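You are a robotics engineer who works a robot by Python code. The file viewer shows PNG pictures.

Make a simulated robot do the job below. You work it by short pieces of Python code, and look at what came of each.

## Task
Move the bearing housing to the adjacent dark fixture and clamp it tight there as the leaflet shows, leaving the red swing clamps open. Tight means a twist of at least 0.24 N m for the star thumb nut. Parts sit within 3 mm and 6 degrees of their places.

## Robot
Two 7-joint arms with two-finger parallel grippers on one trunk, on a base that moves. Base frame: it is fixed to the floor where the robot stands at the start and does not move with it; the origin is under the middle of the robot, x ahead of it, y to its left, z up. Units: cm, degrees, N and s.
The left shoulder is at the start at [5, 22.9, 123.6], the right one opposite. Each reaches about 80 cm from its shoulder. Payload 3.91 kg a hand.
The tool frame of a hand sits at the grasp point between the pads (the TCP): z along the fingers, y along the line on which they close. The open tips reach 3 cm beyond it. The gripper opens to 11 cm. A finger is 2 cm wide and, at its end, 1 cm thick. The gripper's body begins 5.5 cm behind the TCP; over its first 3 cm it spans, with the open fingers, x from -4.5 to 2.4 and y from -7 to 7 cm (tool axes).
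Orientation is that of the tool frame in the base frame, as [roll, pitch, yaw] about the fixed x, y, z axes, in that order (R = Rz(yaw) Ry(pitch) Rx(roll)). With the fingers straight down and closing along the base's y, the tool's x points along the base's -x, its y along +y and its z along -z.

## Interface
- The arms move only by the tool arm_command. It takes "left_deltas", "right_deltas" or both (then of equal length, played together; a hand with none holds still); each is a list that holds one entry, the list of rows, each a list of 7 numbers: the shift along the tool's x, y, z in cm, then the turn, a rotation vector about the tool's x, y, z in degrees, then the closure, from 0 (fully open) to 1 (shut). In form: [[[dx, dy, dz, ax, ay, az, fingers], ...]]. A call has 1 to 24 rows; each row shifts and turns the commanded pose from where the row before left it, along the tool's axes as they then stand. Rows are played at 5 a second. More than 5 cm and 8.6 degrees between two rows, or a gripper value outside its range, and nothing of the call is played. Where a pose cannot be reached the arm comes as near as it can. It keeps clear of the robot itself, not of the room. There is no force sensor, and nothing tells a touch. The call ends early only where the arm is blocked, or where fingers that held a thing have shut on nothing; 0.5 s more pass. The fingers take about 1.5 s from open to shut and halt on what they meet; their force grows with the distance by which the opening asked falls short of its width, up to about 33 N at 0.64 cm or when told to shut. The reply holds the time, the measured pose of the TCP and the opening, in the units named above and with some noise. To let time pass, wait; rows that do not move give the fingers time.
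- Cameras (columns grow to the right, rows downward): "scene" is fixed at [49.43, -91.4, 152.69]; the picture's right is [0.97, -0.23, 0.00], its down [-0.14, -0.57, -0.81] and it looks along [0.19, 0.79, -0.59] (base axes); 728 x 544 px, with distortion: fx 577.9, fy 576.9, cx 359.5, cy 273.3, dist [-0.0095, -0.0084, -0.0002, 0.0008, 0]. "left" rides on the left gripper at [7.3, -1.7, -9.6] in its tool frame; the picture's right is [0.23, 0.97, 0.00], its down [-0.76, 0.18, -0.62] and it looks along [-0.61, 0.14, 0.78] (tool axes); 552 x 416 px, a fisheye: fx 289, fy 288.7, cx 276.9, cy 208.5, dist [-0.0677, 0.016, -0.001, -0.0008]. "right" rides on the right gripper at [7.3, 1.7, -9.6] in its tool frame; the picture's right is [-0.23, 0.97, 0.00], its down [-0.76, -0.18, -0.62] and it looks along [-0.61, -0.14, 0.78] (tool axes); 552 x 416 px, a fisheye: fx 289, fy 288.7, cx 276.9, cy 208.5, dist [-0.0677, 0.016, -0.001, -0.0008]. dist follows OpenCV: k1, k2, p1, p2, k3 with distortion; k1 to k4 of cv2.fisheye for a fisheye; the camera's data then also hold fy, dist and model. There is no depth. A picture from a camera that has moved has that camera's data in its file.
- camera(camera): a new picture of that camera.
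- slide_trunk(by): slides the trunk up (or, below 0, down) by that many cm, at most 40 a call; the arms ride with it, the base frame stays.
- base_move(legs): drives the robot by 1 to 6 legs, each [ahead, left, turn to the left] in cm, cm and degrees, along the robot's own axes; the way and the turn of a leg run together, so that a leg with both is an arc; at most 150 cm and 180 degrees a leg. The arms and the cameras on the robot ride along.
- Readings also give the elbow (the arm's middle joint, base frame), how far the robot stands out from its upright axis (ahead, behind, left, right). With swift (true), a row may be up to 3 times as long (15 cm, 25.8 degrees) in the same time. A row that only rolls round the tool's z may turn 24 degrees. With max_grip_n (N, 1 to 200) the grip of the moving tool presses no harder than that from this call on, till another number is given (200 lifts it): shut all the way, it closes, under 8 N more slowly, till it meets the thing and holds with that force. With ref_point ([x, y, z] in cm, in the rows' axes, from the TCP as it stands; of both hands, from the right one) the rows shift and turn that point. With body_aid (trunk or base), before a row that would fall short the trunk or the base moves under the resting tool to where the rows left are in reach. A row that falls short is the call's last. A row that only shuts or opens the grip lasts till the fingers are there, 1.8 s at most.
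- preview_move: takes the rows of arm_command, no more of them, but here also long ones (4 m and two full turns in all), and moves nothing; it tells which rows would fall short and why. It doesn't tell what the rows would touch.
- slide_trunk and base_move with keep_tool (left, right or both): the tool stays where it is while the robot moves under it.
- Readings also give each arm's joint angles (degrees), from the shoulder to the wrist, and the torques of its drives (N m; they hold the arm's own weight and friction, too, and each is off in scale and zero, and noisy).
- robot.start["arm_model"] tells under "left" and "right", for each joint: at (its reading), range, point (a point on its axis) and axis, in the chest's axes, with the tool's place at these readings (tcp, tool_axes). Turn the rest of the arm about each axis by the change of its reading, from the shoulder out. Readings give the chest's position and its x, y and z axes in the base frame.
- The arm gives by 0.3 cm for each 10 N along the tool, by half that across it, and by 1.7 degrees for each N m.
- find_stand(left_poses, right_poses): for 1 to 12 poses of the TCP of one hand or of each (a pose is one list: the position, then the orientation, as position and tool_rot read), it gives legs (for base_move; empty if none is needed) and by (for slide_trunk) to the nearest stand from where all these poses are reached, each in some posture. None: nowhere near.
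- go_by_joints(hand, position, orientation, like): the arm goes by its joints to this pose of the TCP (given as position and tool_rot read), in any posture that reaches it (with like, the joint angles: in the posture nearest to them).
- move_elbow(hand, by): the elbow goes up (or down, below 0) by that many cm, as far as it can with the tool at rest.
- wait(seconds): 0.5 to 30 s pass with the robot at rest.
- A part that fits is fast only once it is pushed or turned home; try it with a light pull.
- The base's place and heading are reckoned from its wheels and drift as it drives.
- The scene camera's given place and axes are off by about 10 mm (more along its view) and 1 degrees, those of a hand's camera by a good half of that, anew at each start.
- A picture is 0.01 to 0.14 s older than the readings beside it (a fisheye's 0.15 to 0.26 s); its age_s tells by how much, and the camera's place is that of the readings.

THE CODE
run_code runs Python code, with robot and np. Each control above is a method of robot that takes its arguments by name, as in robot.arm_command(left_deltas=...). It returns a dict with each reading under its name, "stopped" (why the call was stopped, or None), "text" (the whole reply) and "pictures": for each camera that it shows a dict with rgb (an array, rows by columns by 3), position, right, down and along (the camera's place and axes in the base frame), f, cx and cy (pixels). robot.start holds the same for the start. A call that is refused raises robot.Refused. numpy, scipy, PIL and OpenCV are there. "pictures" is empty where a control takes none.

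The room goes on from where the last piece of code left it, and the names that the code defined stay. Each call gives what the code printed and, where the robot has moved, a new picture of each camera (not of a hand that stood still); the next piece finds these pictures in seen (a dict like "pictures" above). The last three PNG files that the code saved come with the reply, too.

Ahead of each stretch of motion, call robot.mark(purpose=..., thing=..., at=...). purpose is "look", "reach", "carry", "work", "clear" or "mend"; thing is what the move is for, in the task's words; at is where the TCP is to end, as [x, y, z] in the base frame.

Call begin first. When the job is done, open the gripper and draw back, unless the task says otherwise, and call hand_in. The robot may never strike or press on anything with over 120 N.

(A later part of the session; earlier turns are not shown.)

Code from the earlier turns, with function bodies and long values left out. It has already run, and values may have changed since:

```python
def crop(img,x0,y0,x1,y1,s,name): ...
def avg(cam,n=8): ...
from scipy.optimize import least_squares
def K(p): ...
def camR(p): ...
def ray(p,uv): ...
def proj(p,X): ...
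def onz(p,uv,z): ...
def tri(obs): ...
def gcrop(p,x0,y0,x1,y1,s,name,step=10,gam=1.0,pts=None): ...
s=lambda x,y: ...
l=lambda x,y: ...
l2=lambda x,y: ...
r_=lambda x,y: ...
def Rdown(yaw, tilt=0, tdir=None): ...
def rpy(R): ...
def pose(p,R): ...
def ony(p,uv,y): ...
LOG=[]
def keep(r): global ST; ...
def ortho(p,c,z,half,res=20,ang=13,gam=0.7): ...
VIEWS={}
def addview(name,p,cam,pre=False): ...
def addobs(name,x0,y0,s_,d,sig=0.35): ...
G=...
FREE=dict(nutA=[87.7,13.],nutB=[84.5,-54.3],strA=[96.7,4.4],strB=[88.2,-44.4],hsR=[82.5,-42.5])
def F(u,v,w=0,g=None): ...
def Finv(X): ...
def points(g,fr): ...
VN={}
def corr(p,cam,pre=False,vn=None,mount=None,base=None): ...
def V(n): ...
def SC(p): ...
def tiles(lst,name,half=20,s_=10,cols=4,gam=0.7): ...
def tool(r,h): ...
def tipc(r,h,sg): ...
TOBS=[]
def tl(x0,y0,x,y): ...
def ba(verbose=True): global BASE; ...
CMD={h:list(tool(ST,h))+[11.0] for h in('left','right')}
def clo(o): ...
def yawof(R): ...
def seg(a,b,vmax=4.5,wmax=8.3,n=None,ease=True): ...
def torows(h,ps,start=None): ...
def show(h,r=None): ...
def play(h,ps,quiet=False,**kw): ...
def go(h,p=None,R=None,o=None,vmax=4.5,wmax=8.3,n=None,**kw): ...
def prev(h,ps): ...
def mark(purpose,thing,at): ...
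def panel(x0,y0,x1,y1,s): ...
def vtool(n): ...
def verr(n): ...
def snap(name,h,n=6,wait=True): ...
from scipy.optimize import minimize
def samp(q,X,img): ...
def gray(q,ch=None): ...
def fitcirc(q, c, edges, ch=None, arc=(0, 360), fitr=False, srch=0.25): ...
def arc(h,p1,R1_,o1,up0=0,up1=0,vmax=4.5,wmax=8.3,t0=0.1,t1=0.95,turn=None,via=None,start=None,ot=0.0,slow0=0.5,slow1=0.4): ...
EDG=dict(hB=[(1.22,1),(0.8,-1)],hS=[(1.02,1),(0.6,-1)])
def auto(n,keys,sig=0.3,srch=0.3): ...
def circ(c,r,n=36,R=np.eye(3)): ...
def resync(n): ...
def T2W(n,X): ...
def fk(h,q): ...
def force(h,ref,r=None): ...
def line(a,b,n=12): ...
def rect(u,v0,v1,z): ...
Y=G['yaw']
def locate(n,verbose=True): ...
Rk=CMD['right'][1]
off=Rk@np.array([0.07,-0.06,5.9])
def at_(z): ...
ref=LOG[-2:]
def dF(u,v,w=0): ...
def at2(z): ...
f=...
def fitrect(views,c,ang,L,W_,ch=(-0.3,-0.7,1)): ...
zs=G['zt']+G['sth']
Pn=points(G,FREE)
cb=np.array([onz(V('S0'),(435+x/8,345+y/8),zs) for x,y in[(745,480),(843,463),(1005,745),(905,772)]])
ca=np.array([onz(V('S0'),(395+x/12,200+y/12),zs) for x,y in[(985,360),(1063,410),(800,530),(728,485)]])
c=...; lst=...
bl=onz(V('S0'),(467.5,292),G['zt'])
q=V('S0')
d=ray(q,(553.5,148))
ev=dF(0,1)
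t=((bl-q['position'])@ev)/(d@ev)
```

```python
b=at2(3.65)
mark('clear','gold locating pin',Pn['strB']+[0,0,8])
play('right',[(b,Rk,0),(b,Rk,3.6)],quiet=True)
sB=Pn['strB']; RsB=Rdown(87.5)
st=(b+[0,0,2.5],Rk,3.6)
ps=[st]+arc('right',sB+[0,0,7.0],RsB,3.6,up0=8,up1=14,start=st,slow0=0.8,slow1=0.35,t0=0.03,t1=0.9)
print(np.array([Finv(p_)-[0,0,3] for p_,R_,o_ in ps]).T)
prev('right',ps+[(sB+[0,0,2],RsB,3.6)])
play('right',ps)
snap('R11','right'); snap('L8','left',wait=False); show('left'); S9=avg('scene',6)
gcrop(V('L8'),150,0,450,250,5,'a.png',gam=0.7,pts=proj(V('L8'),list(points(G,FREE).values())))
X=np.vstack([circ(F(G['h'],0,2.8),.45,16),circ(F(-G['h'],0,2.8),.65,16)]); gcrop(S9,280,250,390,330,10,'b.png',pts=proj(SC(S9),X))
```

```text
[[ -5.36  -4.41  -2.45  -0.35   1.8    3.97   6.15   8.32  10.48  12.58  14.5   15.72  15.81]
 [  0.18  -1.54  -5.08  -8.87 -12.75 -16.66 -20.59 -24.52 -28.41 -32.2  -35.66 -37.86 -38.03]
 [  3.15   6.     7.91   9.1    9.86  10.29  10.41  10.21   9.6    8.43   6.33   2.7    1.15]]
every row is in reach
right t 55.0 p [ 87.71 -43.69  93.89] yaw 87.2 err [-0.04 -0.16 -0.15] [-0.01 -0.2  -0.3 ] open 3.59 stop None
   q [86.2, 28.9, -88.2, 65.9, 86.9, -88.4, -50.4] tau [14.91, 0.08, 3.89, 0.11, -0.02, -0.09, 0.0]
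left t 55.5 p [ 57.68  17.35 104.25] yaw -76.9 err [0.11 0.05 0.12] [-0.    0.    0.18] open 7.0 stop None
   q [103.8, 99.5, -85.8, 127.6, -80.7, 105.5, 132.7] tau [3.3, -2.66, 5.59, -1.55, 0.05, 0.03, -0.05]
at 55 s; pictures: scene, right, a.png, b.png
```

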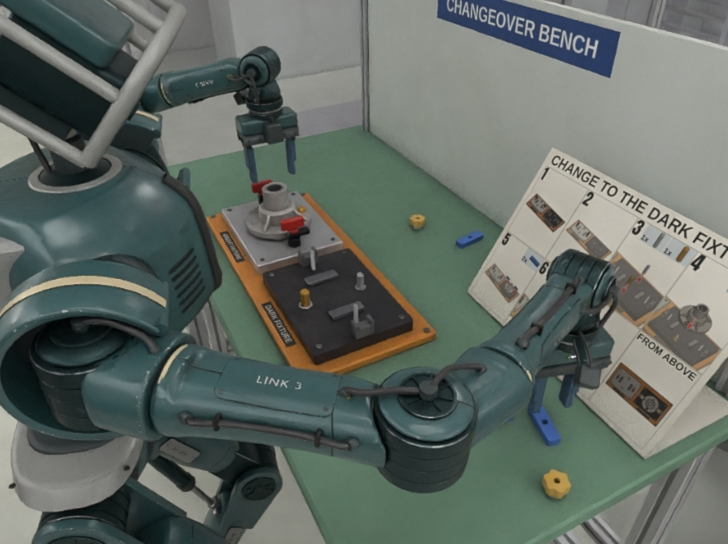

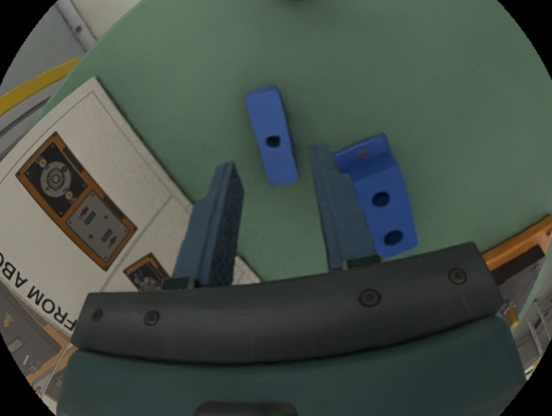

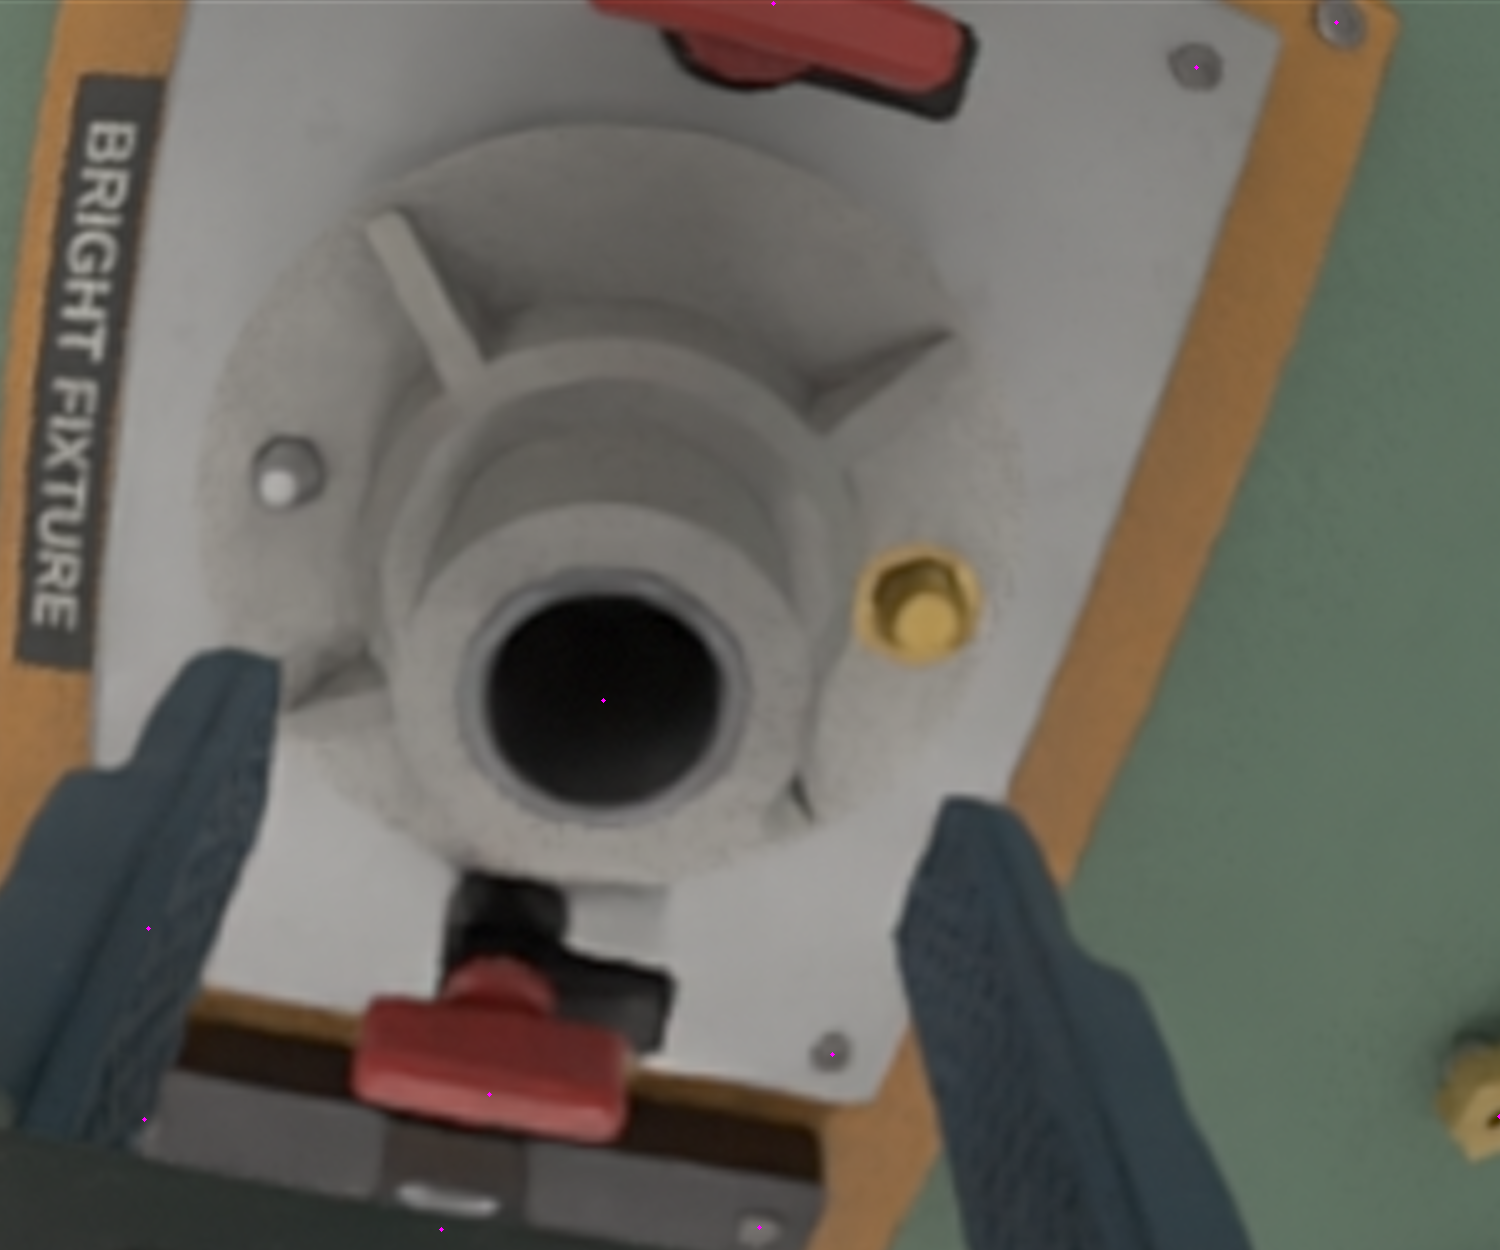

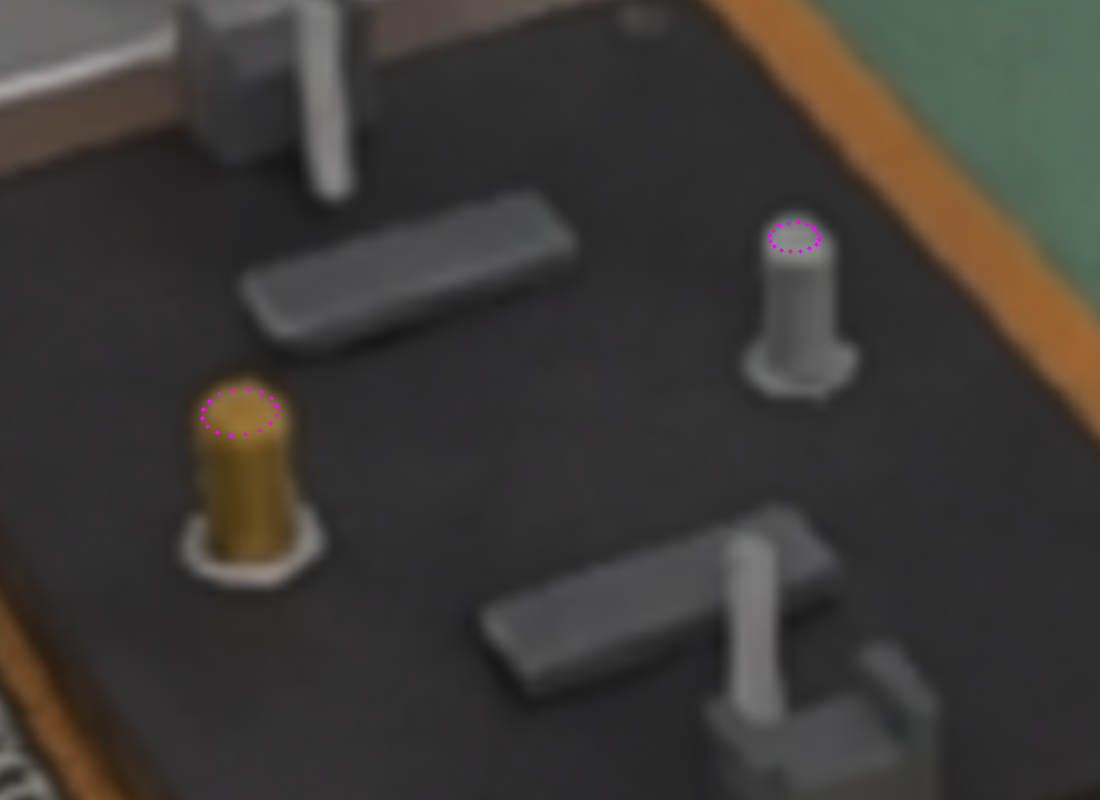

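```python
auto('L8',['bFL','bFR','dFL','nutA']); locate('L8')
def fit3(views,c,r,sg,ch=None,arc=(0,360),fixz=False):
    ims=[gray(q,ch) for q in views]; th=np.radians(np.linspace(*arc,90,endpoint=False)); D=np.stack([np.cos(th),np.sin(th),0*th],1)
    def sc(x):
        cc=np.array(c)+[x[0],x[1],0 if fixz else x[2]]; t=0
        for q,im in zip(views,ims):
            e=0.8*np.linalg.norm(cc-q['position'])/q['f']; d=samp(q,cc+D*(x[3]-e),im)-samp(q,cc+D*(x[3]+e),im); d=np.abs(d) if sg==0 else sg*d
            t+=np.mean(np.sign(d)*np.sqrt(np.abs(d)))
        return -t
    x0=np.array([0,0,0,r]); so=minimize(sc,x0,method='Nelder-Mead',options=dict(initial_simplex=np.vstack([x0,x0+0.08*np.eye(4)]),maxiter=600))
    return np.array(c)+[so.x[0],so.x[1],0 if fixz else so.x[2]],so.x[3]
vs=[V(n) for n in('L5','L6','L7','L8')]
for nm,c,r,sg,ch,vv in[('bore',F(0,G['d'],8.7),1.5,-1,None,vs),('top',F(0,G['d'],8.7),2.5,0,None,vs),('step',F(0,G['d'],4.6),3.4,0,None,vs),('flange',F(0,G['d'],1.8),6.9,0,None,vs),('goldring',F(G['h'],G['d'],1.9),1.1,1,(1,0,-1),vs[1:]+[V('L2')])]:
    c,r=fit3(vv,c,r,sg,ch); print(nm,Finv(c),round(r,3))
gcrop(V('R11'),0,110,170,300,7,'a.png',gam=0.7)
X=np.vstack([circ(F(0,G['d'],z),r,60) for z,r in((8.7,1.5),(8.7,2.5),(4.6,3.4),(1.9,6.9),(0.5,6.9))]); gcrop(V('S0'),235,172,325,250,14,'b.png',pts=proj(V('S0'),X))
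```

```text
L8 vn [ 0.04 -0.01 -0.06  0.04  0.02  0.04] {'bFL': [0.0, 0.1], 'bFR': [-0.0, 0.7], 'dFL': [-0.1, -0.6], 'nutA': [0.1, -0.1]}
L8 seen-cmd [0.15 0.04 0.06] [0.04 0.02 0.21] fix [ 0.11 28.01 14.29] yaw-Y -89.75
bore [ 0.   27.94  8.78] 1.462
top [ 0.   27.94  8.79] 2.587
step [ 0.02 27.95  4.87] 3.285
flange [-0.01 27.96  1.96] 6.992
goldring [ 5.38 28.    2.05] 1.138
at 55 s; pictures: a.png, b.png
```

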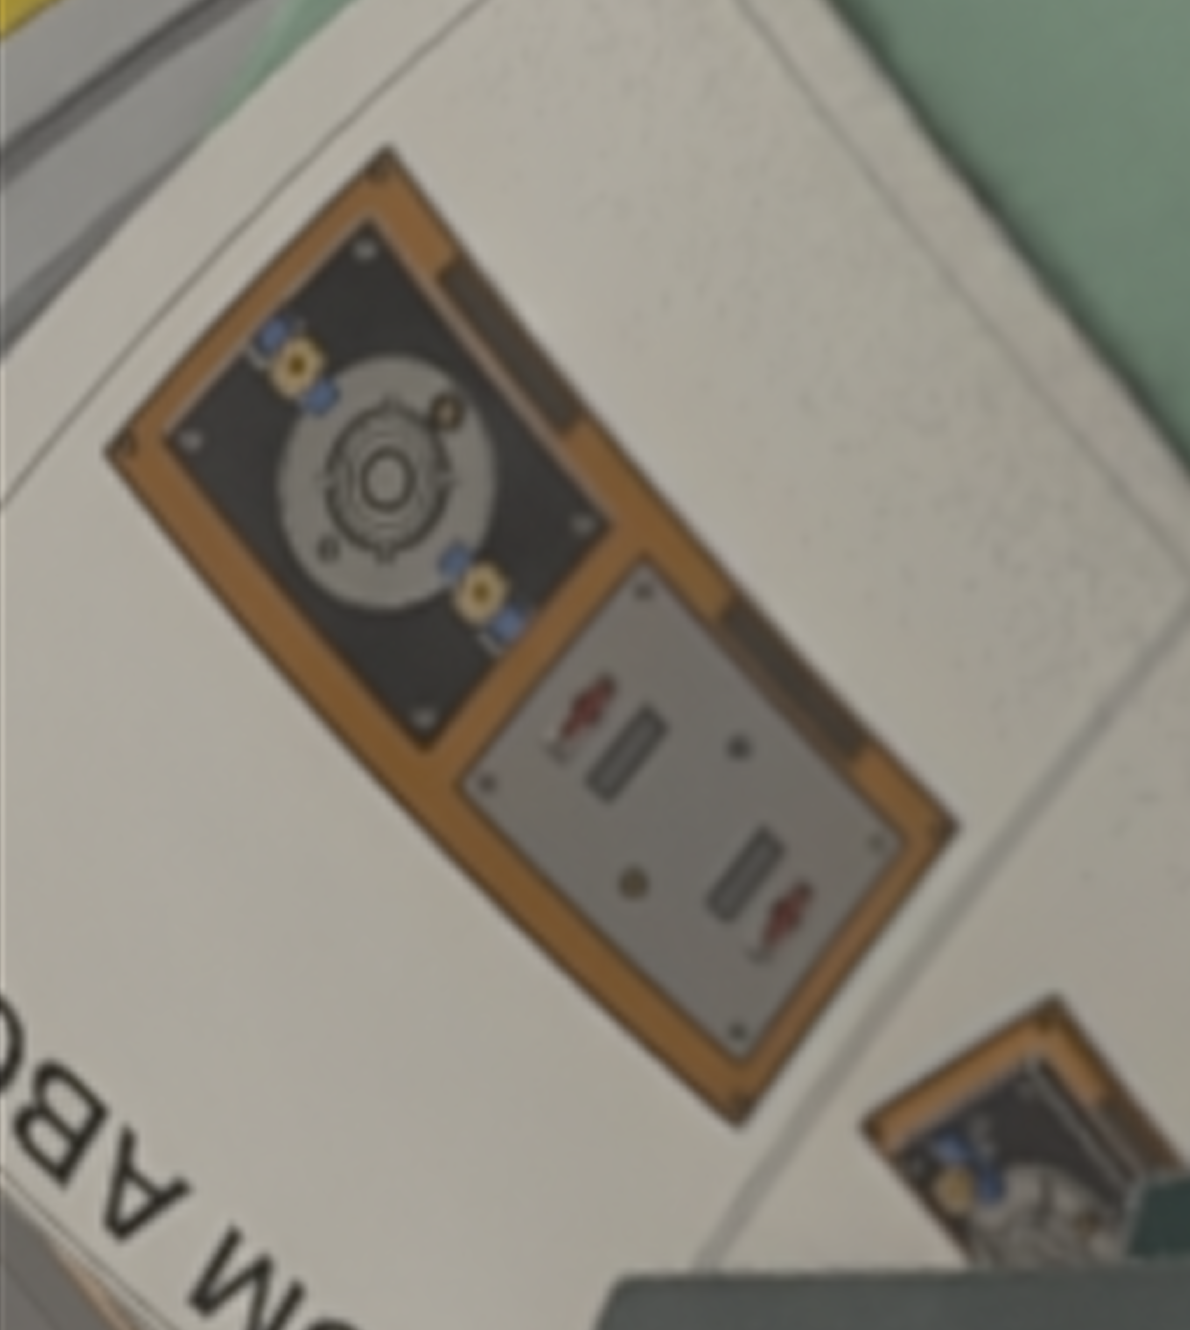

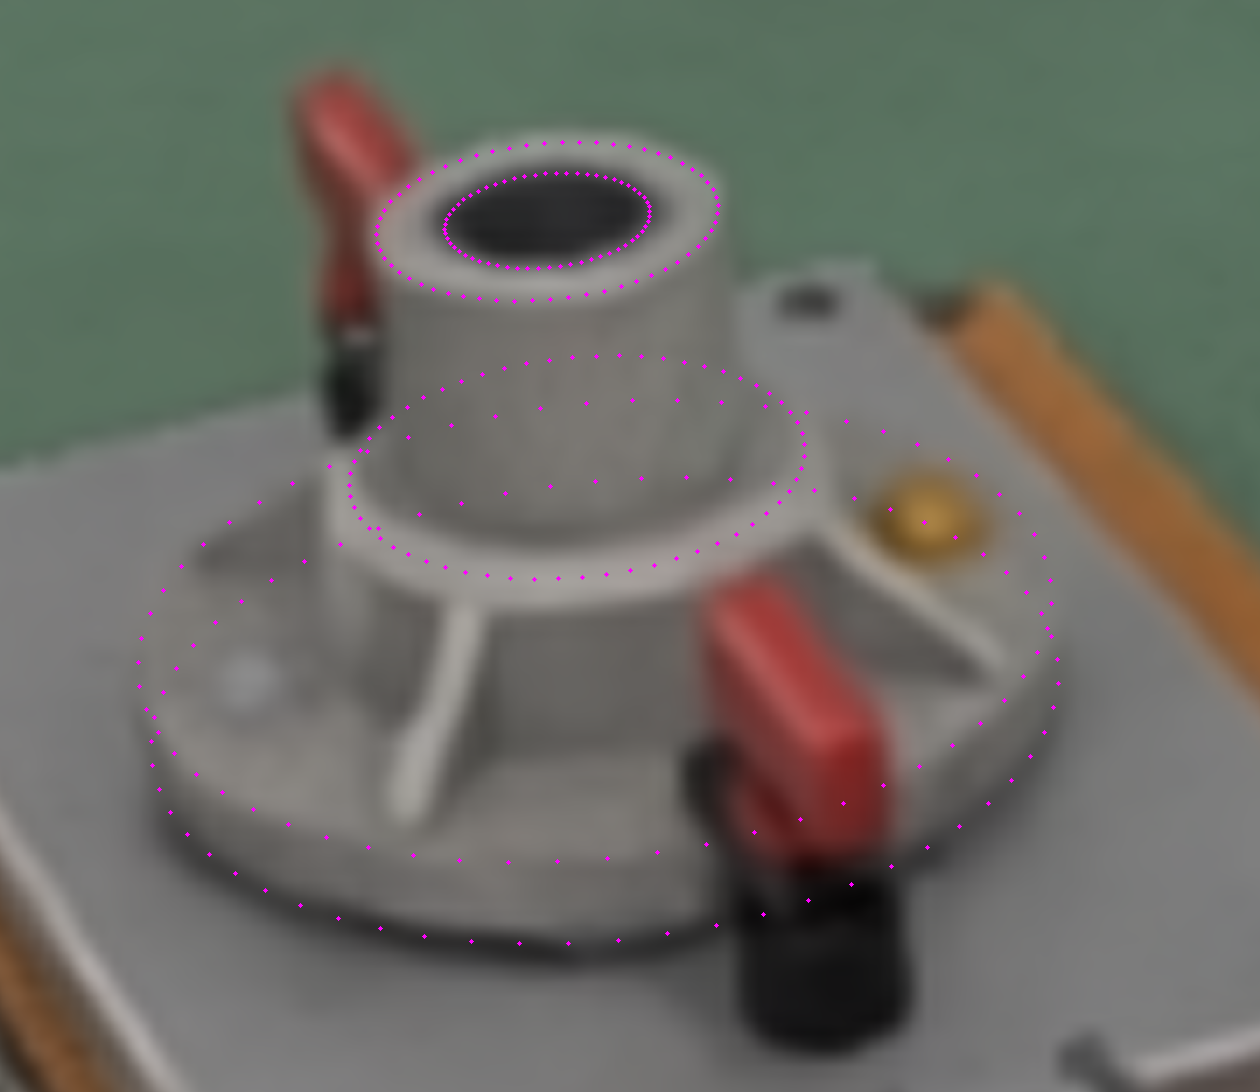

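```python
Y=G['yaw']; Rh=Rdown(Y+270-0.2)
e=np.array([0.12,0.05,0.12])
def hp(z): return F(0,27.96,z)-e
mark('reach','bearing housing',hp(8.4)+e)
play('left',[(hp(z),Rh,7.0) for z in(13.0,10.8,9.1,8.4)]+[(hp(8.4),Rh,0)],max_grip_n=200)
refL=[LOG[-3]]; print(force('left',refL))
p=snap('L9','left'); q=V('L9')
X=np.vstack([circ(F(0,27.96,z),r,60) for z,r in((8.78,1.46),(2,7))]+[circ(F(G['h'],28,2.03),1.14),circ(F(-G['h'],27.96,2),.68)]+[list(points(G,FREE).values())])
gcrop(q,100,0,480,280,4,'a.png',gam=0.7,pts=proj(q,X))
st=(hp(13.4),Rh,0)
ps=[(hp(z),Rh,0) for z in(8.9,10.0,11.5,13.4)]+arc('left',F(0,0,13.2)-e,Rdown(Y+90-0.2),0,up0=4.8,up1=4.2,start=st,turn=-180,t0=0.02,t1=0.99,slow0=0.7,slow1=0.5)+[(F(0,0,z)-e,Rdown(Y+90-0.2),0) for z in(12.2,11.6)]
print(np.array([Finv(p_)-[0,0,7.8] for p_,R_,o_ in ps]).T[1:]); prev('left',ps[1::2])
```

```text
left t 57.6 p [57.52 17.33 98.24] yaw -77.4 err [0.03 0.11 0.06] [ 0.1   0.02 -0.09] open 4.94 stop None
   q [96.8, 101.9, -92.1, 129.9, -88.2, 94.5, 130.9] tau [3.35, -1.48, 5.55, -1.27, 0.15, 0.41, -0.07]
[-1.86  0.26  1.86]
[[27.94 27.94 27.94 27.94 27.32 26.18 24.93 23.64 22.34 21.03 19.71 18.39 17.07 15.75 14.42 13.1  11.78 10.45  9.14  7.82  6.51  5.2   3.91  2.64
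   1.41  0.32 -0.02 -0.02 -0.02]
 [ 0.98  2.08  3.58  5.48  6.63  7.3   7.73  8.05  8.28  8.46  8.59  8.68  8.73  8.76  8.76  8.73  8.68  8.6   8.49  8.34  8.16  7.94  7.66  7.3
   6.81  6.06  5.28  4.28  3.68]]
every row is in reach
at 58 s; pictures: scene, left, a.png
```

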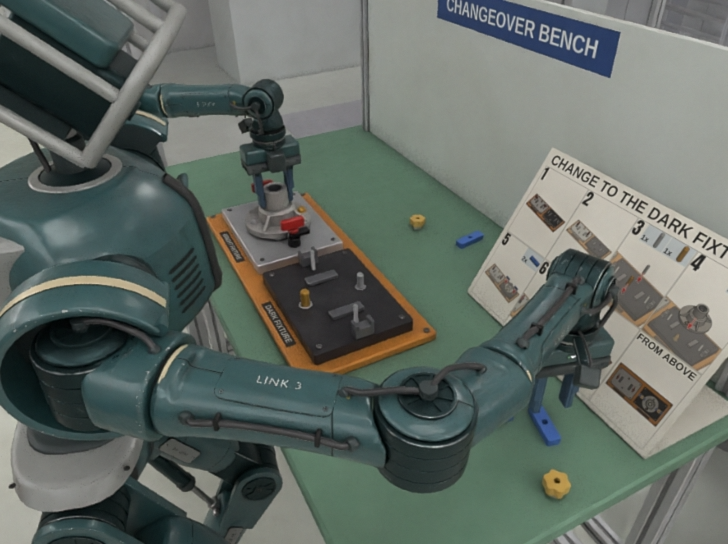

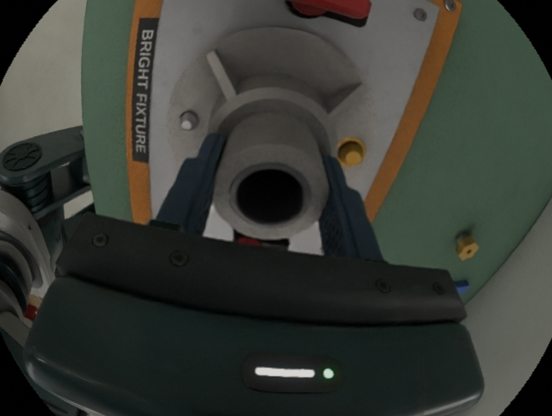

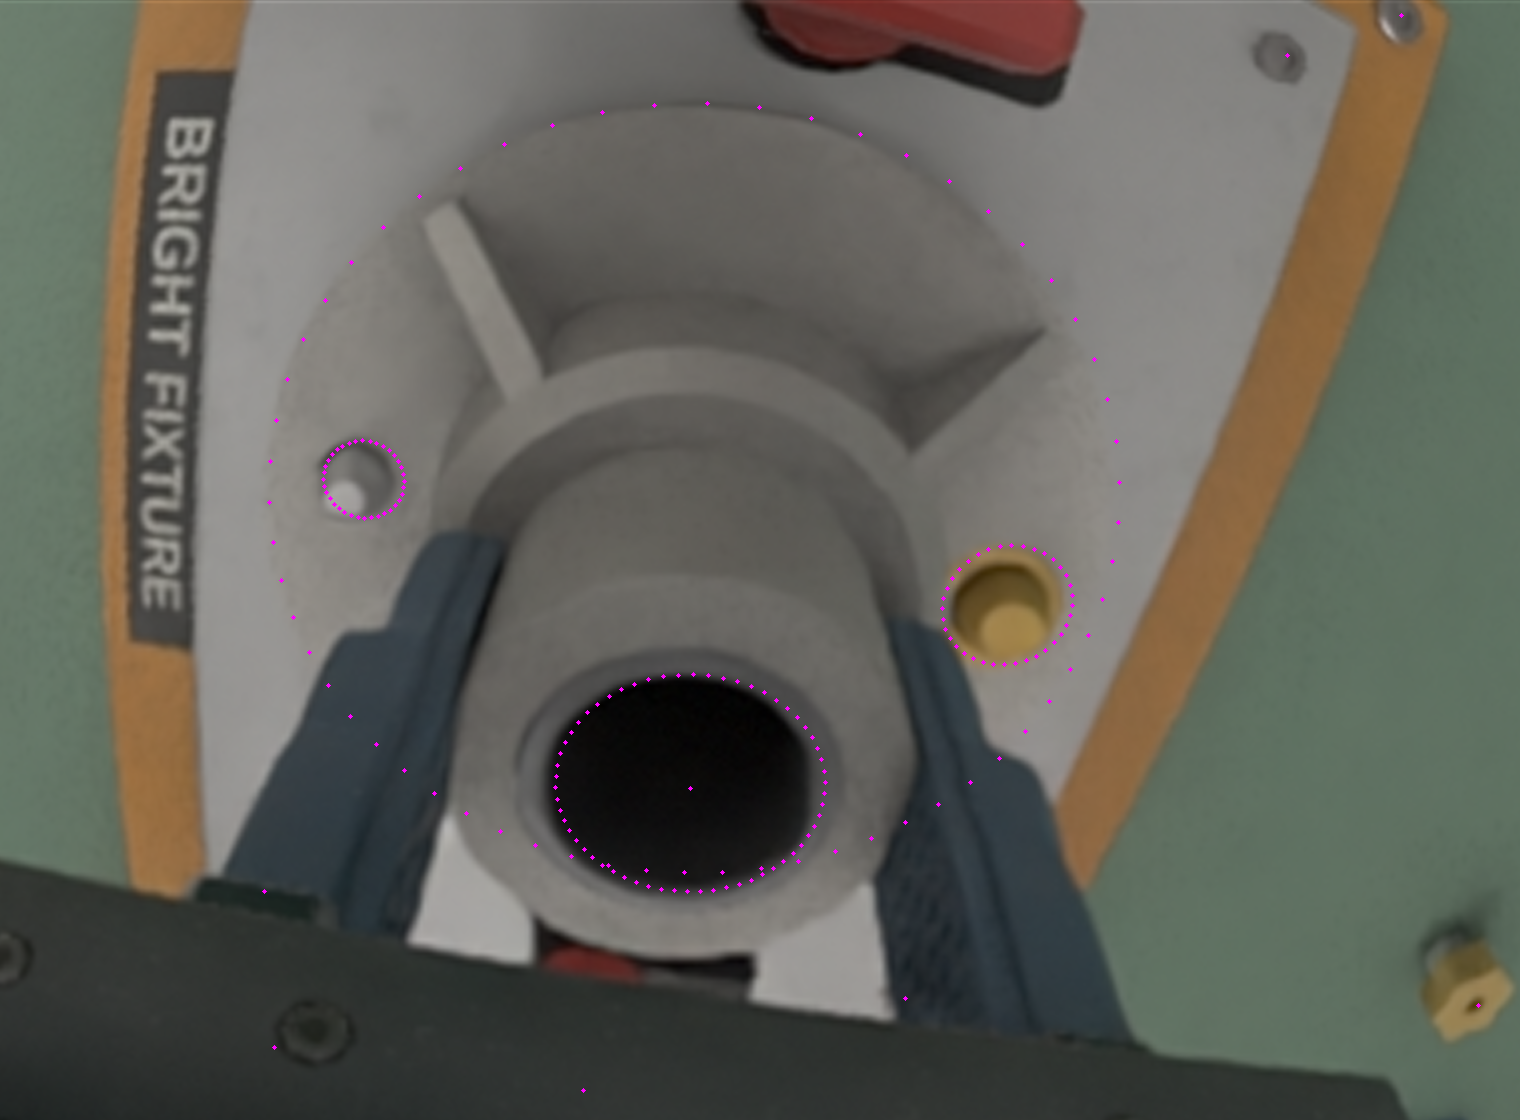

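```python
refL=LOG[-2:]
mark('carry','bearing housing',F(0,0,8.4))
play('left',[(hp(z),Rh,0) for z in(8.8,9.7,10.8,11.5)]); f=force('left',refL); print(f)
if f[2]<20 and ST['left_opening']>4.8 and abs(ST['left_position'][2]-CMD['left'][0][2])<0.6:
    st=(hp(14.4),Rh,0); Rh2=Rdown(Y+90-0.2)
    ps=[(hp(12.8),Rh,0),st]+arc('left',F(0,0,13.4)-e,Rh2,0,up0=3.3,up1=4.0,start=st,turn=-180,t0=0.0,t1=1.0,slow0=0.8,slow1=0.8,wmax=8.5)
    print(len(ps)); play('left',ps); play('left',[(F(0,0,z)-e,Rh2,0) for z in(12.4,11.7)])
p=snap('L10','left'); q=V('L10'); S10=avg('scene',8)
gcrop(q,100,0,480,280,4,'a.png',gam=0.7,pts=proj(q,list(points(G,FREE).values())))
gcrop(S10,270,200,400,340,9,'b.png',gam=0.8)
```

```text
left t 59.3 p [ 57.55  17.38 101.26] yaw -77.4 err [ 0.06  0.16 -0.02] [ 0.08  0.12 -0.09] open 4.94 stop None
   q [98.7, 101.1, -87.3, 129.2, -84.1, 99.9, 131.4] tau [5.19, -1.27, 8.19, -1.78, 0.03, -0.03, -0.15]
[ 0.4  -0.09 10.05]
24
left t 65.3 p [ 63.86  -9.86 103.44] yaw 103.1 err [0.13 0.17 0.26] [-0.16  0.27  0.41] open 4.94 stop None
   q [96.6, 44.9, -82.8, 125.9, -79.0, 96.8, 5.3] tau [12.89, 0.08, 8.31, -2.2, 0.15, 0.08, -0.03]
left t 66.1 p [ 63.91  -9.8  101.53] yaw 103.1 err [0.18 0.23 0.05] [-0.16  0.27  0.41] open 4.94 stop None
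   q [94.5, 45.0, -84.2, 126.5, -81.8, 95.3, 5.3] tau [12.63, 0.58, 8.5, -1.77, 0.02, -0.08, -0.11]
at 67 s; pictures: scene, left, a.png, b.png
```

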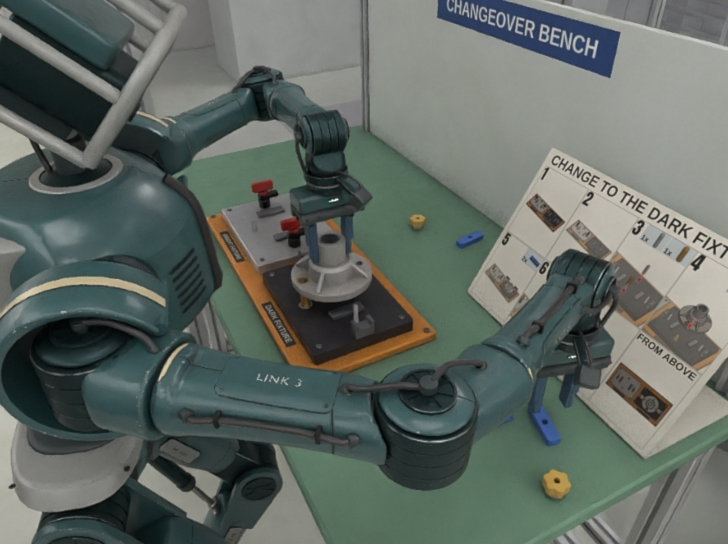

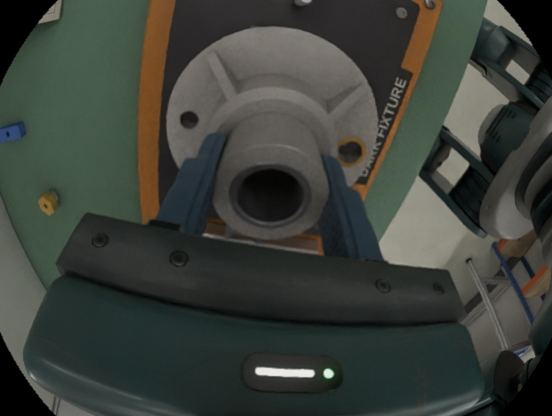

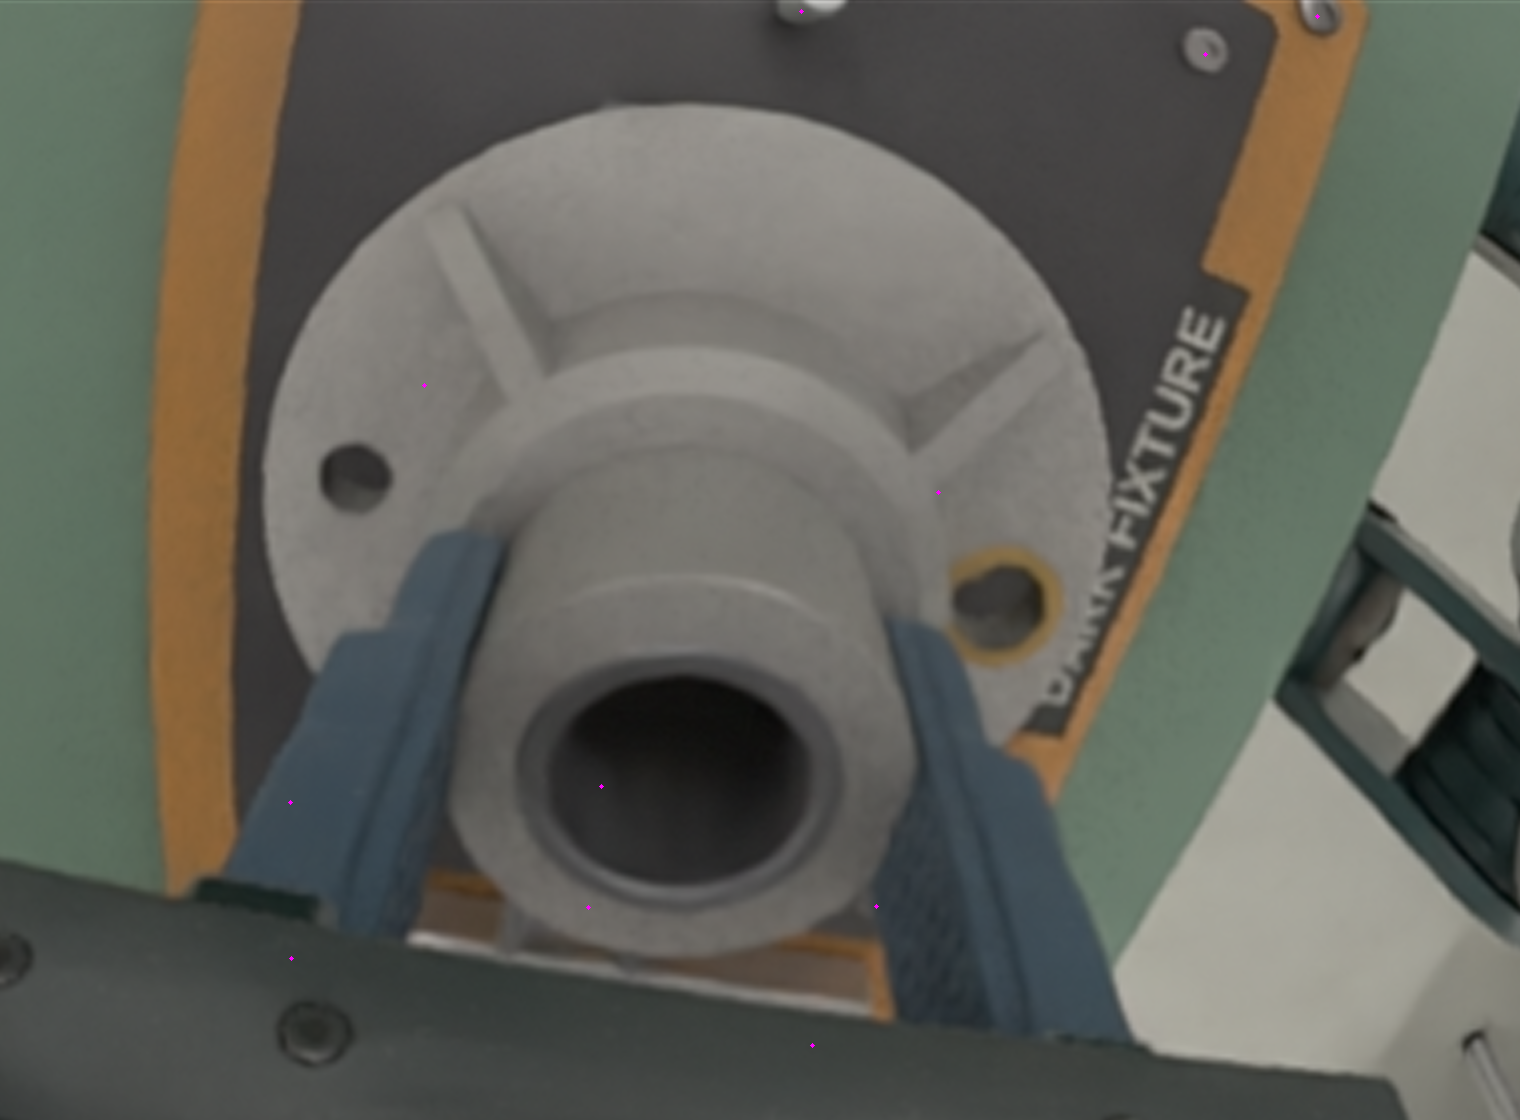

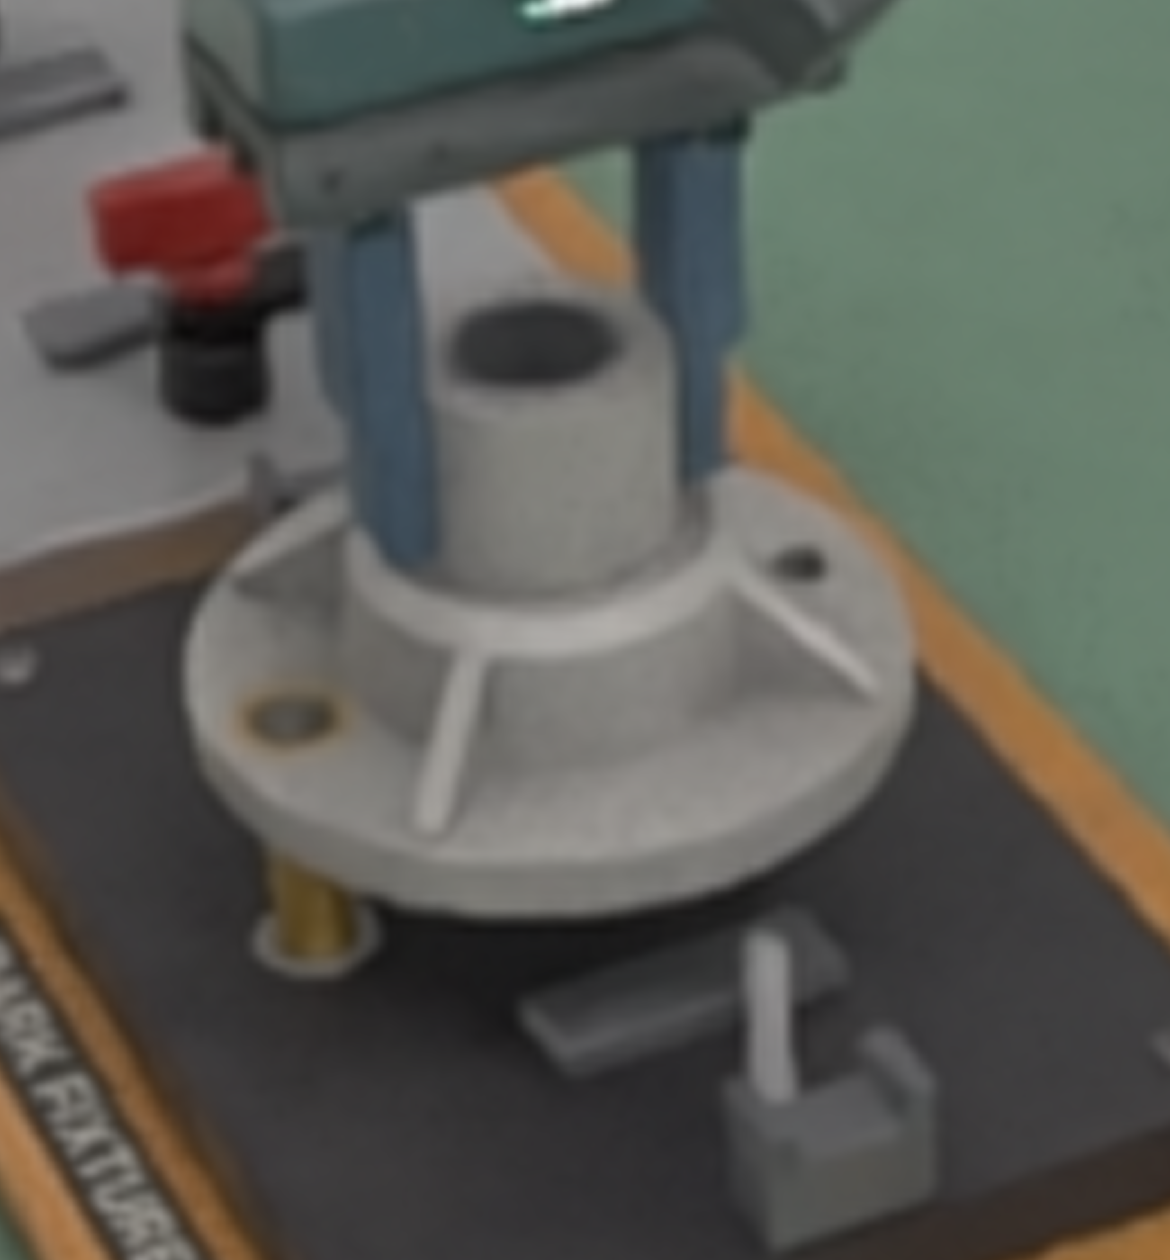

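```python
def locate(n,extra=(),verbose=True):
    v=VIEWS[n]; Pn=points(G,FREE); ks=list(v['obs']); X=np.array([Pn[k] for k in ks]+[x[0] for x in extra]); U=np.array([v['obs'][k][0] for k in ks]+[x[1] for x in extra]); sg=np.array([v['obs'][k][1] for k in ks]+[x[2] for x in extra])[:,None]
    f=lambda x:np.r_[((proj(corr(v['p'],v['cam'],False,x),X)-U)/sg).ravel(),x/np.array([.12,.12,.12,.1,.1,.12])]
    so=least_squares(f,np.zeros(6),loss='soft_l1',f_scale=2); VN[n]=so.x
    if verbose: print(n,'vn',so.x,{k:e.round(1).tolist() for k,e in zip(ks+list(range(len(extra))),proj(V(n),X)-U)}); verr(n)
lst=auto('L9',['bFL','nutA'])+auto('L10',['dNR','nutA','strA'])
q=V('L9'); ex=[]
for c,ed,ch in((F(0,27.95,8.78),[(1.46,-1)],None),(F(G['h'],27.99,2.03),[(1.14,1)],(1,0,-1))):
    c2,_,_=fitcirc(q,c,ed,ch); ex.append((c,proj(q,c2)[0],.25))
locate('L9',ex); locate('L10'); tiles(lst,'c.png',half=12,s_=10,cols=5)
p9,R9=vtool('L9'); toT=lambda X:(np.array(X)-p9)@R9
HT=dict(gold=toT(F(G['h'],27.98,2.0)),silver=toT(F(-G['h'],27.96,2.0)),goldb=toT(F(G['h'],27.98,.6)),silverb=toT(F(-G['h'],27.96,.6)),bore=toT(F(0,27.95,8.78)),c=toT(F(0,27.96,2)))
q=V('L10'); qs=SC(S10)
for k in HT: print(k,Finv(T2W('L10',HT[k])))
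for k,r,sg,ch in(('gold',1.14,1,(1,0,-1)),('gold',.85,-1,None),('silver',.65,-1,None),('bore',1.46,-1,None),('c',7,1,None)):
    c=T2W('L10',HT[k]); a,ra=fit3([q],c,r,sg,ch,fixz=True); b,rb=fit3([qs],c,r,sg,ch,fixz=True); d,rd=fit3([q,qs],c,r,sg,ch); print(k,'hand',Finv(a),round(ra,2),'scene',Finv(b),round(rb,2),'both',Finv(d))
```

```text
L9 vn [ 0.09  0.11  0.08 -0.03  0.04  0.02] {'bFL': [-0.0, -0.4], 'nutA': [-0.0, 0.1], 0: [0.2, -0.0], 1: [-0.1, 0.2]}
L9 seen-cmd [0.11 0.22 0.14] [ 0.07  0.06 -0.07] fix [ 0.03 28.12  8.42] yaw-Y -90.27
L10 vn [-0.05  0.09 -0.04  0.    0.01  0.01] {'dNR': [-0.0, 0.0], 'nutA': [0.0, -0.0], 'strA': [-0.0, 0.0]}
L10 seen-cmd [0.12 0.33 0.03] [-0.16  0.28  0.42] fix [ 0.06  0.28 11.61] yaw-Y 90.22
gold [-5.33  0.37  5.22]
silver [5.43 0.48 5.16]
goldb [-5.34  0.37  3.82]
silverb [5.42 0.48 3.76]
bore [ 0.09  0.45 11.97]
c [0.05 0.44 5.19]
gold hand [-5.47  0.06  5.22] 1.14 scene [-5.43  0.05  5.22] 1.3 both [-5.46  0.06  5.23]
gold hand [-5.46  0.08  5.22] 0.84 scene [-5.47  0.04  5.22] 0.86 both [-5.47  0.09  5.2 ]
silver hand [5.39 0.14 5.16] 0.62 scene [5.35 0.05 5.16] 0.54 both [5.4  0.16 5.09]
bore hand [ 0.22  0.12 11.97] 1.62 scene [-0.02  0.04 11.97] 1.57 both [ 0.19  0.29 11.76]
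c hand [-0.06  0.14  5.19] 7.04 scene [-0.06  0.02  5.19] 7.02 both [-0.05  0.12  5.16]
at 67 s; pictures: c.png
```

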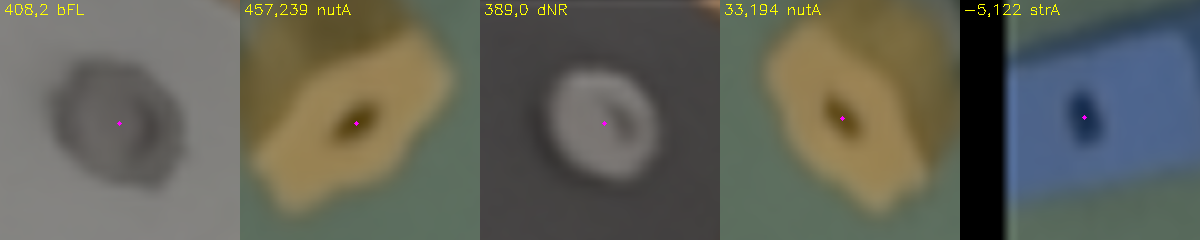

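```python
for n,v in VIEWS.items():
    if 'r' in v:
        p,R=tool(v['r'],v['cam']); print(n,(v['p']['position']-p)@R,np.round(R.T@v['p']['along'],4).tolist(),np.round(R.T@v['p']['right'],4).tolist())
```

```text
L3 [ 7.37 -1.75 -9.46] [-0.6057, 0.1419, 0.7828] [0.2271, 0.9739, -0.0009]
L4 [ 7.43 -1.57 -9.66] [-0.6068, 0.1412, 0.7822] [0.228, 0.9737, 0.001]
L5 [ 7.19 -1.66 -9.6 ] [-0.6073, 0.1412, 0.7819] [0.2281, 0.9736, 0.0014]
L6 [ 7.14 -1.57 -9.73] [-0.6067, 0.1417, 0.7821] [0.2282, 0.9736, 0.0006]
R3 [ 7.12  1.68 -9.62] [-0.6064, -0.1422, 0.7825] [-0.2271, 0.9739, 0.0009]
L7 [ 7.26 -1.78 -9.63] [-0.6074, 0.1418, 0.7817] [0.2281, 0.9736, 0.0006]
R4 [ 7.26  1.78 -9.6 ] [-0.607, -0.1425, 0.7818] [-0.227, 0.9739, 0.0013]
R5 [ 7.09  1.64 -9.47] [-0.6077, -0.1415, 0.7814] [-0.227, 0.9739, -0.0001]
R6 [ 6.95  1.75 -9.64] [-0.6057, -0.1408, 0.7832] [-0.2269, 0.9739, -0.0003]
R7 [ 7.09  1.61 -9.63] [-0.6069, -0.1431, 0.7816] [-0.2292, 0.9734, 0.0003]
R8 [ 7.18  1.82 -9.43] [-0.6075, -0.1428, 0.7815] [-0.2288, 0.9735, -0.0001]
R9 [ 7.16  1.67 -9.5 ] [-0.6086, -0.1409, 0.781] [-0.2262, 0.9741, -0.0005]
R10 [ 7.24  1.85 -9.61] [-0.6085, -0.142, 0.7808] [-0.228, 0.9737, -0.0006]
R11 [ 7.29  1.6  -9.63] [-0.6083, -0.1412, 0.7811] [-0.2263, 0.974, -0.0001]
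L8 [ 7.26 -1.72 -9.76] [-0.6064, 0.1413, 0.7825] [0.2281, 0.9736, 0.0009]
L9 [ 7.11 -1.68 -9.73] [-0.6074, 0.1403, 0.7819] [0.227, 0.9739, 0.0016]
L10 [ 7.43 -1.61 -9.75] [-0.6076, 0.1426, 0.7814] [0.2286, 0.9736, 0.0001]
at 67 s; pictures: none, as the robot has not moved
```

```python
def nommount(h):
    s_=1 if h=='left' else -1; a=np.array([-.6072,.1417*s_,.7818]); r=np.array([.2277*s_,.9737,.0004*s_]); M_=np.stack([r,np.cross(a,r),a],1); u,_,vt=np.linalg.svd(M_)
    return np.array([7.27,-1.7*s_,-9.62]),u@vt
def camtool(p,h):
    t,Q=nommount(h); R=camR(p)@Q.T; return p['position']-R@t,R
def vtool(n):
    v=VIEWS[n]; p,R=camtool(v['p'],v['cam']); a=corr(v['p'],v['cam']); b=V(n); Q=camR(b)@camR(a).T
    return b['position']+Q@(p-a['position']),Q@R
for i,t in enumerate(TOBS):
    if t[0] in('L2','R2'):
        p_,R_=camtool(VIEWS[t[0]]['p'],t[2]); h=t[2]
        TOBS[i]=(t[0],{h+'_position':p_,h+'_tool_rot':rpy(R_),h+'_opening':10.98})+t[2:]
SIGV=np.array([.08,.08,.08,.08,.08,.1]); ba(1)
for n in('L4','L5','L6','L7','L8','R3','R4','R5','R6','R8','R9','R10'): verr(n)
locate('L9',ex); locate('L10')
p9,R9=vtool('L9'); toT=lambda X:(np.array(X)-p9)@R9
HT=dict(gold=toT(F(G['h'],27.98,2.0)),silver=toT(F(-G['h'],27.96,2.0)),goldb=toT(F(G['h'],27.98,.6)),silverb=toT(F(-G['h'],27.96,.6)),bore=toT(F(0,27.95,8.78)),c=toT(F(0,27.96,2)))
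q=V('L10'); qs=SC(S10)
for k in HT: print(k,Finv(T2W('L10',HT[k])),HT[k])
for k,r,sg,ch in(('gold',.85,-1,None),('silver',.65,-1,None),('bore',1.46,-1,None),('c',7,1,None)):
    c=T2W('L10',HT[k]); a,ra=fit3([q],c,r,sg,ch,fixz=True); b,rb=fit3([qs],c,r,sg,ch,fixz=True); d,rd=fit3([q,qs],c,r,sg,ch); print(k,'hand',Finv(a),round(ra,2),'scene',Finv(b),round(rb,2),'both',Finv(d))
```

```text
x=63.92(0.03) y=-9.96(0.03) yaw=13.00(0.06) z=89.98(0.07) d=27.96(0.03) a=7.63(0.01) b=11.14(0.01) h=5.38(0.01) s=9.08(0.02) sh=4.30(0.02) oN=10.95(0.02) oF=10.99(0.02) ob=27.87(0.03) oz=-2.16(0.03) hh=8.78(0.06) c=9.11(0.14) ch=5.85(0.17) zt=86.18(0.10) nh=2.39(0.06) sth=0.97(0.07) scz=0.20(0.02) pw=0.97(0.02) pz=3.01(0.04) po=0.11(0.02)
{'nutA': [87.74, 13.94], 'nutB': [83.98, -53.41], 'strA': [96.79, 5.56], 'strB': [87.86, -43.44], 'hsR': [82.27, -40.82], 'hsL': [79.96, -30.66], 'gT': [80.63, -33.61, 91.48], 'sT': [81.61, -37.88, 91.5]}
scene [ 0.73 -1.47  0.37  0.2  -0.64  1.08] [0.16 0.11 0.12 0.06 0.09 0.08]
left [ 0.24  0.51 -0.63 -0.24  0.42  0.1 ] [0.03 0.04 0.06 0.08 0.06 0.06]
right [-0.05 -0.24  0.01 -0.69  0.66 -0.48] [0.03 0.04 0.07 0.08 0.06 0.06]
base [ 0.28  0.04 -0.19] cost 281 319
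L10 3 rms 0.06 [ 0.05  0.09 -0.04  0.02 -0.02  0.01] {}
L4 seen-cmd [ 0.   -0.02  0.07] [0.   0.03 0.42] fix [ 0.   18.92  7.07] yaw-Y 82.30
L5 seen-cmd [ 0.07 -0.09  0.07] [0.03 0.03 0.62] fix [ 0.05 18.84  7.07] yaw-Y -0.30
L6 seen-cmd [0.11 0.04 0.23] [ 0.09 -0.16 -0.25] fix [ 0.1  37.04  7.26] yaw-Y -179.66
L7 seen-cmd [0.06 0.03 0.22] [-0.06  0.07  0.29] fix [ 0.01 28.   14.38] yaw-Y -89.78
L8 seen-cmd [0.09 0.04 0.2 ] [0.07 0.07 0.24] fix [ 0.04 28.01 14.35] yaw-Y -89.84
R3 seen-cmd [ 0.16 -0.    0.08] [-0.38 -0.01  0.03] fix [ 11.01 -31.31   7.42] yaw-Y -0.04
R4 seen-cmd [ 0.07  0.02 -0.05] [ 0.13 -0.15  0.02] fix [ 10.96 -31.23   2.42] yaw-Y -0.04
R5 seen-cmd [ 0.02 -0.05 -0.  ] [ 0.25 -0.13  0.03] fix [ 5.31 -0.07  7.68] yaw-Y -0.03
R6 seen-cmd [0.04 0.03 0.45] [-0.    0.04  0.02] fix [ 5.41 -0.01  3.8 ] yaw-Y -0.08
R8 seen-cmd [ 0.15 -0.04  0.05] [-0.07  0.13  0.1 ] fix [ 10.97 -26.94   6.12] yaw-Y -0.00
R9 seen-cmd [ 0.11  0.4  -0.26] [-0.12  0.13  0.12] fix [-5.07  0.27  7.26] yaw-Y 0.03
R10 seen-cmd [ 0.12 -0.08 -0.17] [-0.02 -0.17  0.03] fix [-5.25 -0.04  6.  ] yaw-Y -0.01
L9 vn [ 0.02  0.15  0.02 -0.06 -0.08 -0.06] {'bFL': [0.1, -0.2], 'nutA': [0.1, 0.1], 0: [0.2, -0.1], 1: [-0.4, 0.1]}
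L9 seen-cmd [0.09 0.1  0.19] [ 0.03  0.01 -0.19] fix [-0.04 28.    8.39] yaw-Y -90.50
L10 vn [ 0.06  0.1  -0.04  0.02 -0.02  0.01] {'dNR': [-0.1, 0.0], 'nutA': [0.0, -0.0], 'strA': [-0.0, 0.0]}
L10 seen-cmd [0.17 0.17 0.16] [-0.12  0.28  0.48] fix [ 0.    0.09 11.66] yaw-Y 90.17
gold [-5.45  0.05  5.31] [0.02 5.42 6.39]
silver [5.31 0.2  5.25] [-0.09 -5.34  6.39]
goldb [-5.46  0.05  3.91] [0.02 5.42 7.79]
silverb [5.3  0.2  3.85] [-0.09 -5.34  7.79]
bore [-0.04  0.15 12.06] [-0.05  0.04 -0.39]
c [-0.07  0.14  5.28] [-0.05  0.04  6.39]
gold hand [-5.43  0.06  5.31] 0.83 scene [-5.52 -0.08  5.31] 0.86 both [-5.48  0.1   5.18]
silver hand [5.36 0.11 5.25] 0.62 scene [ 5.29 -0.05  5.25] 0.54 both [5.4  0.18 5.09]
bore hand [-0.    0.06 12.06] 1.43 scene [-0.1  -0.1  12.06] 1.56 both [-0.02  0.17 11.91]
c hand [-0.05  0.1   5.28] 6.99 scene [-0.13 -0.09  5.28] 7.01 both [-0.06  0.14  5.14]
at 67 s; pictures: none, as the robot has not moved
```

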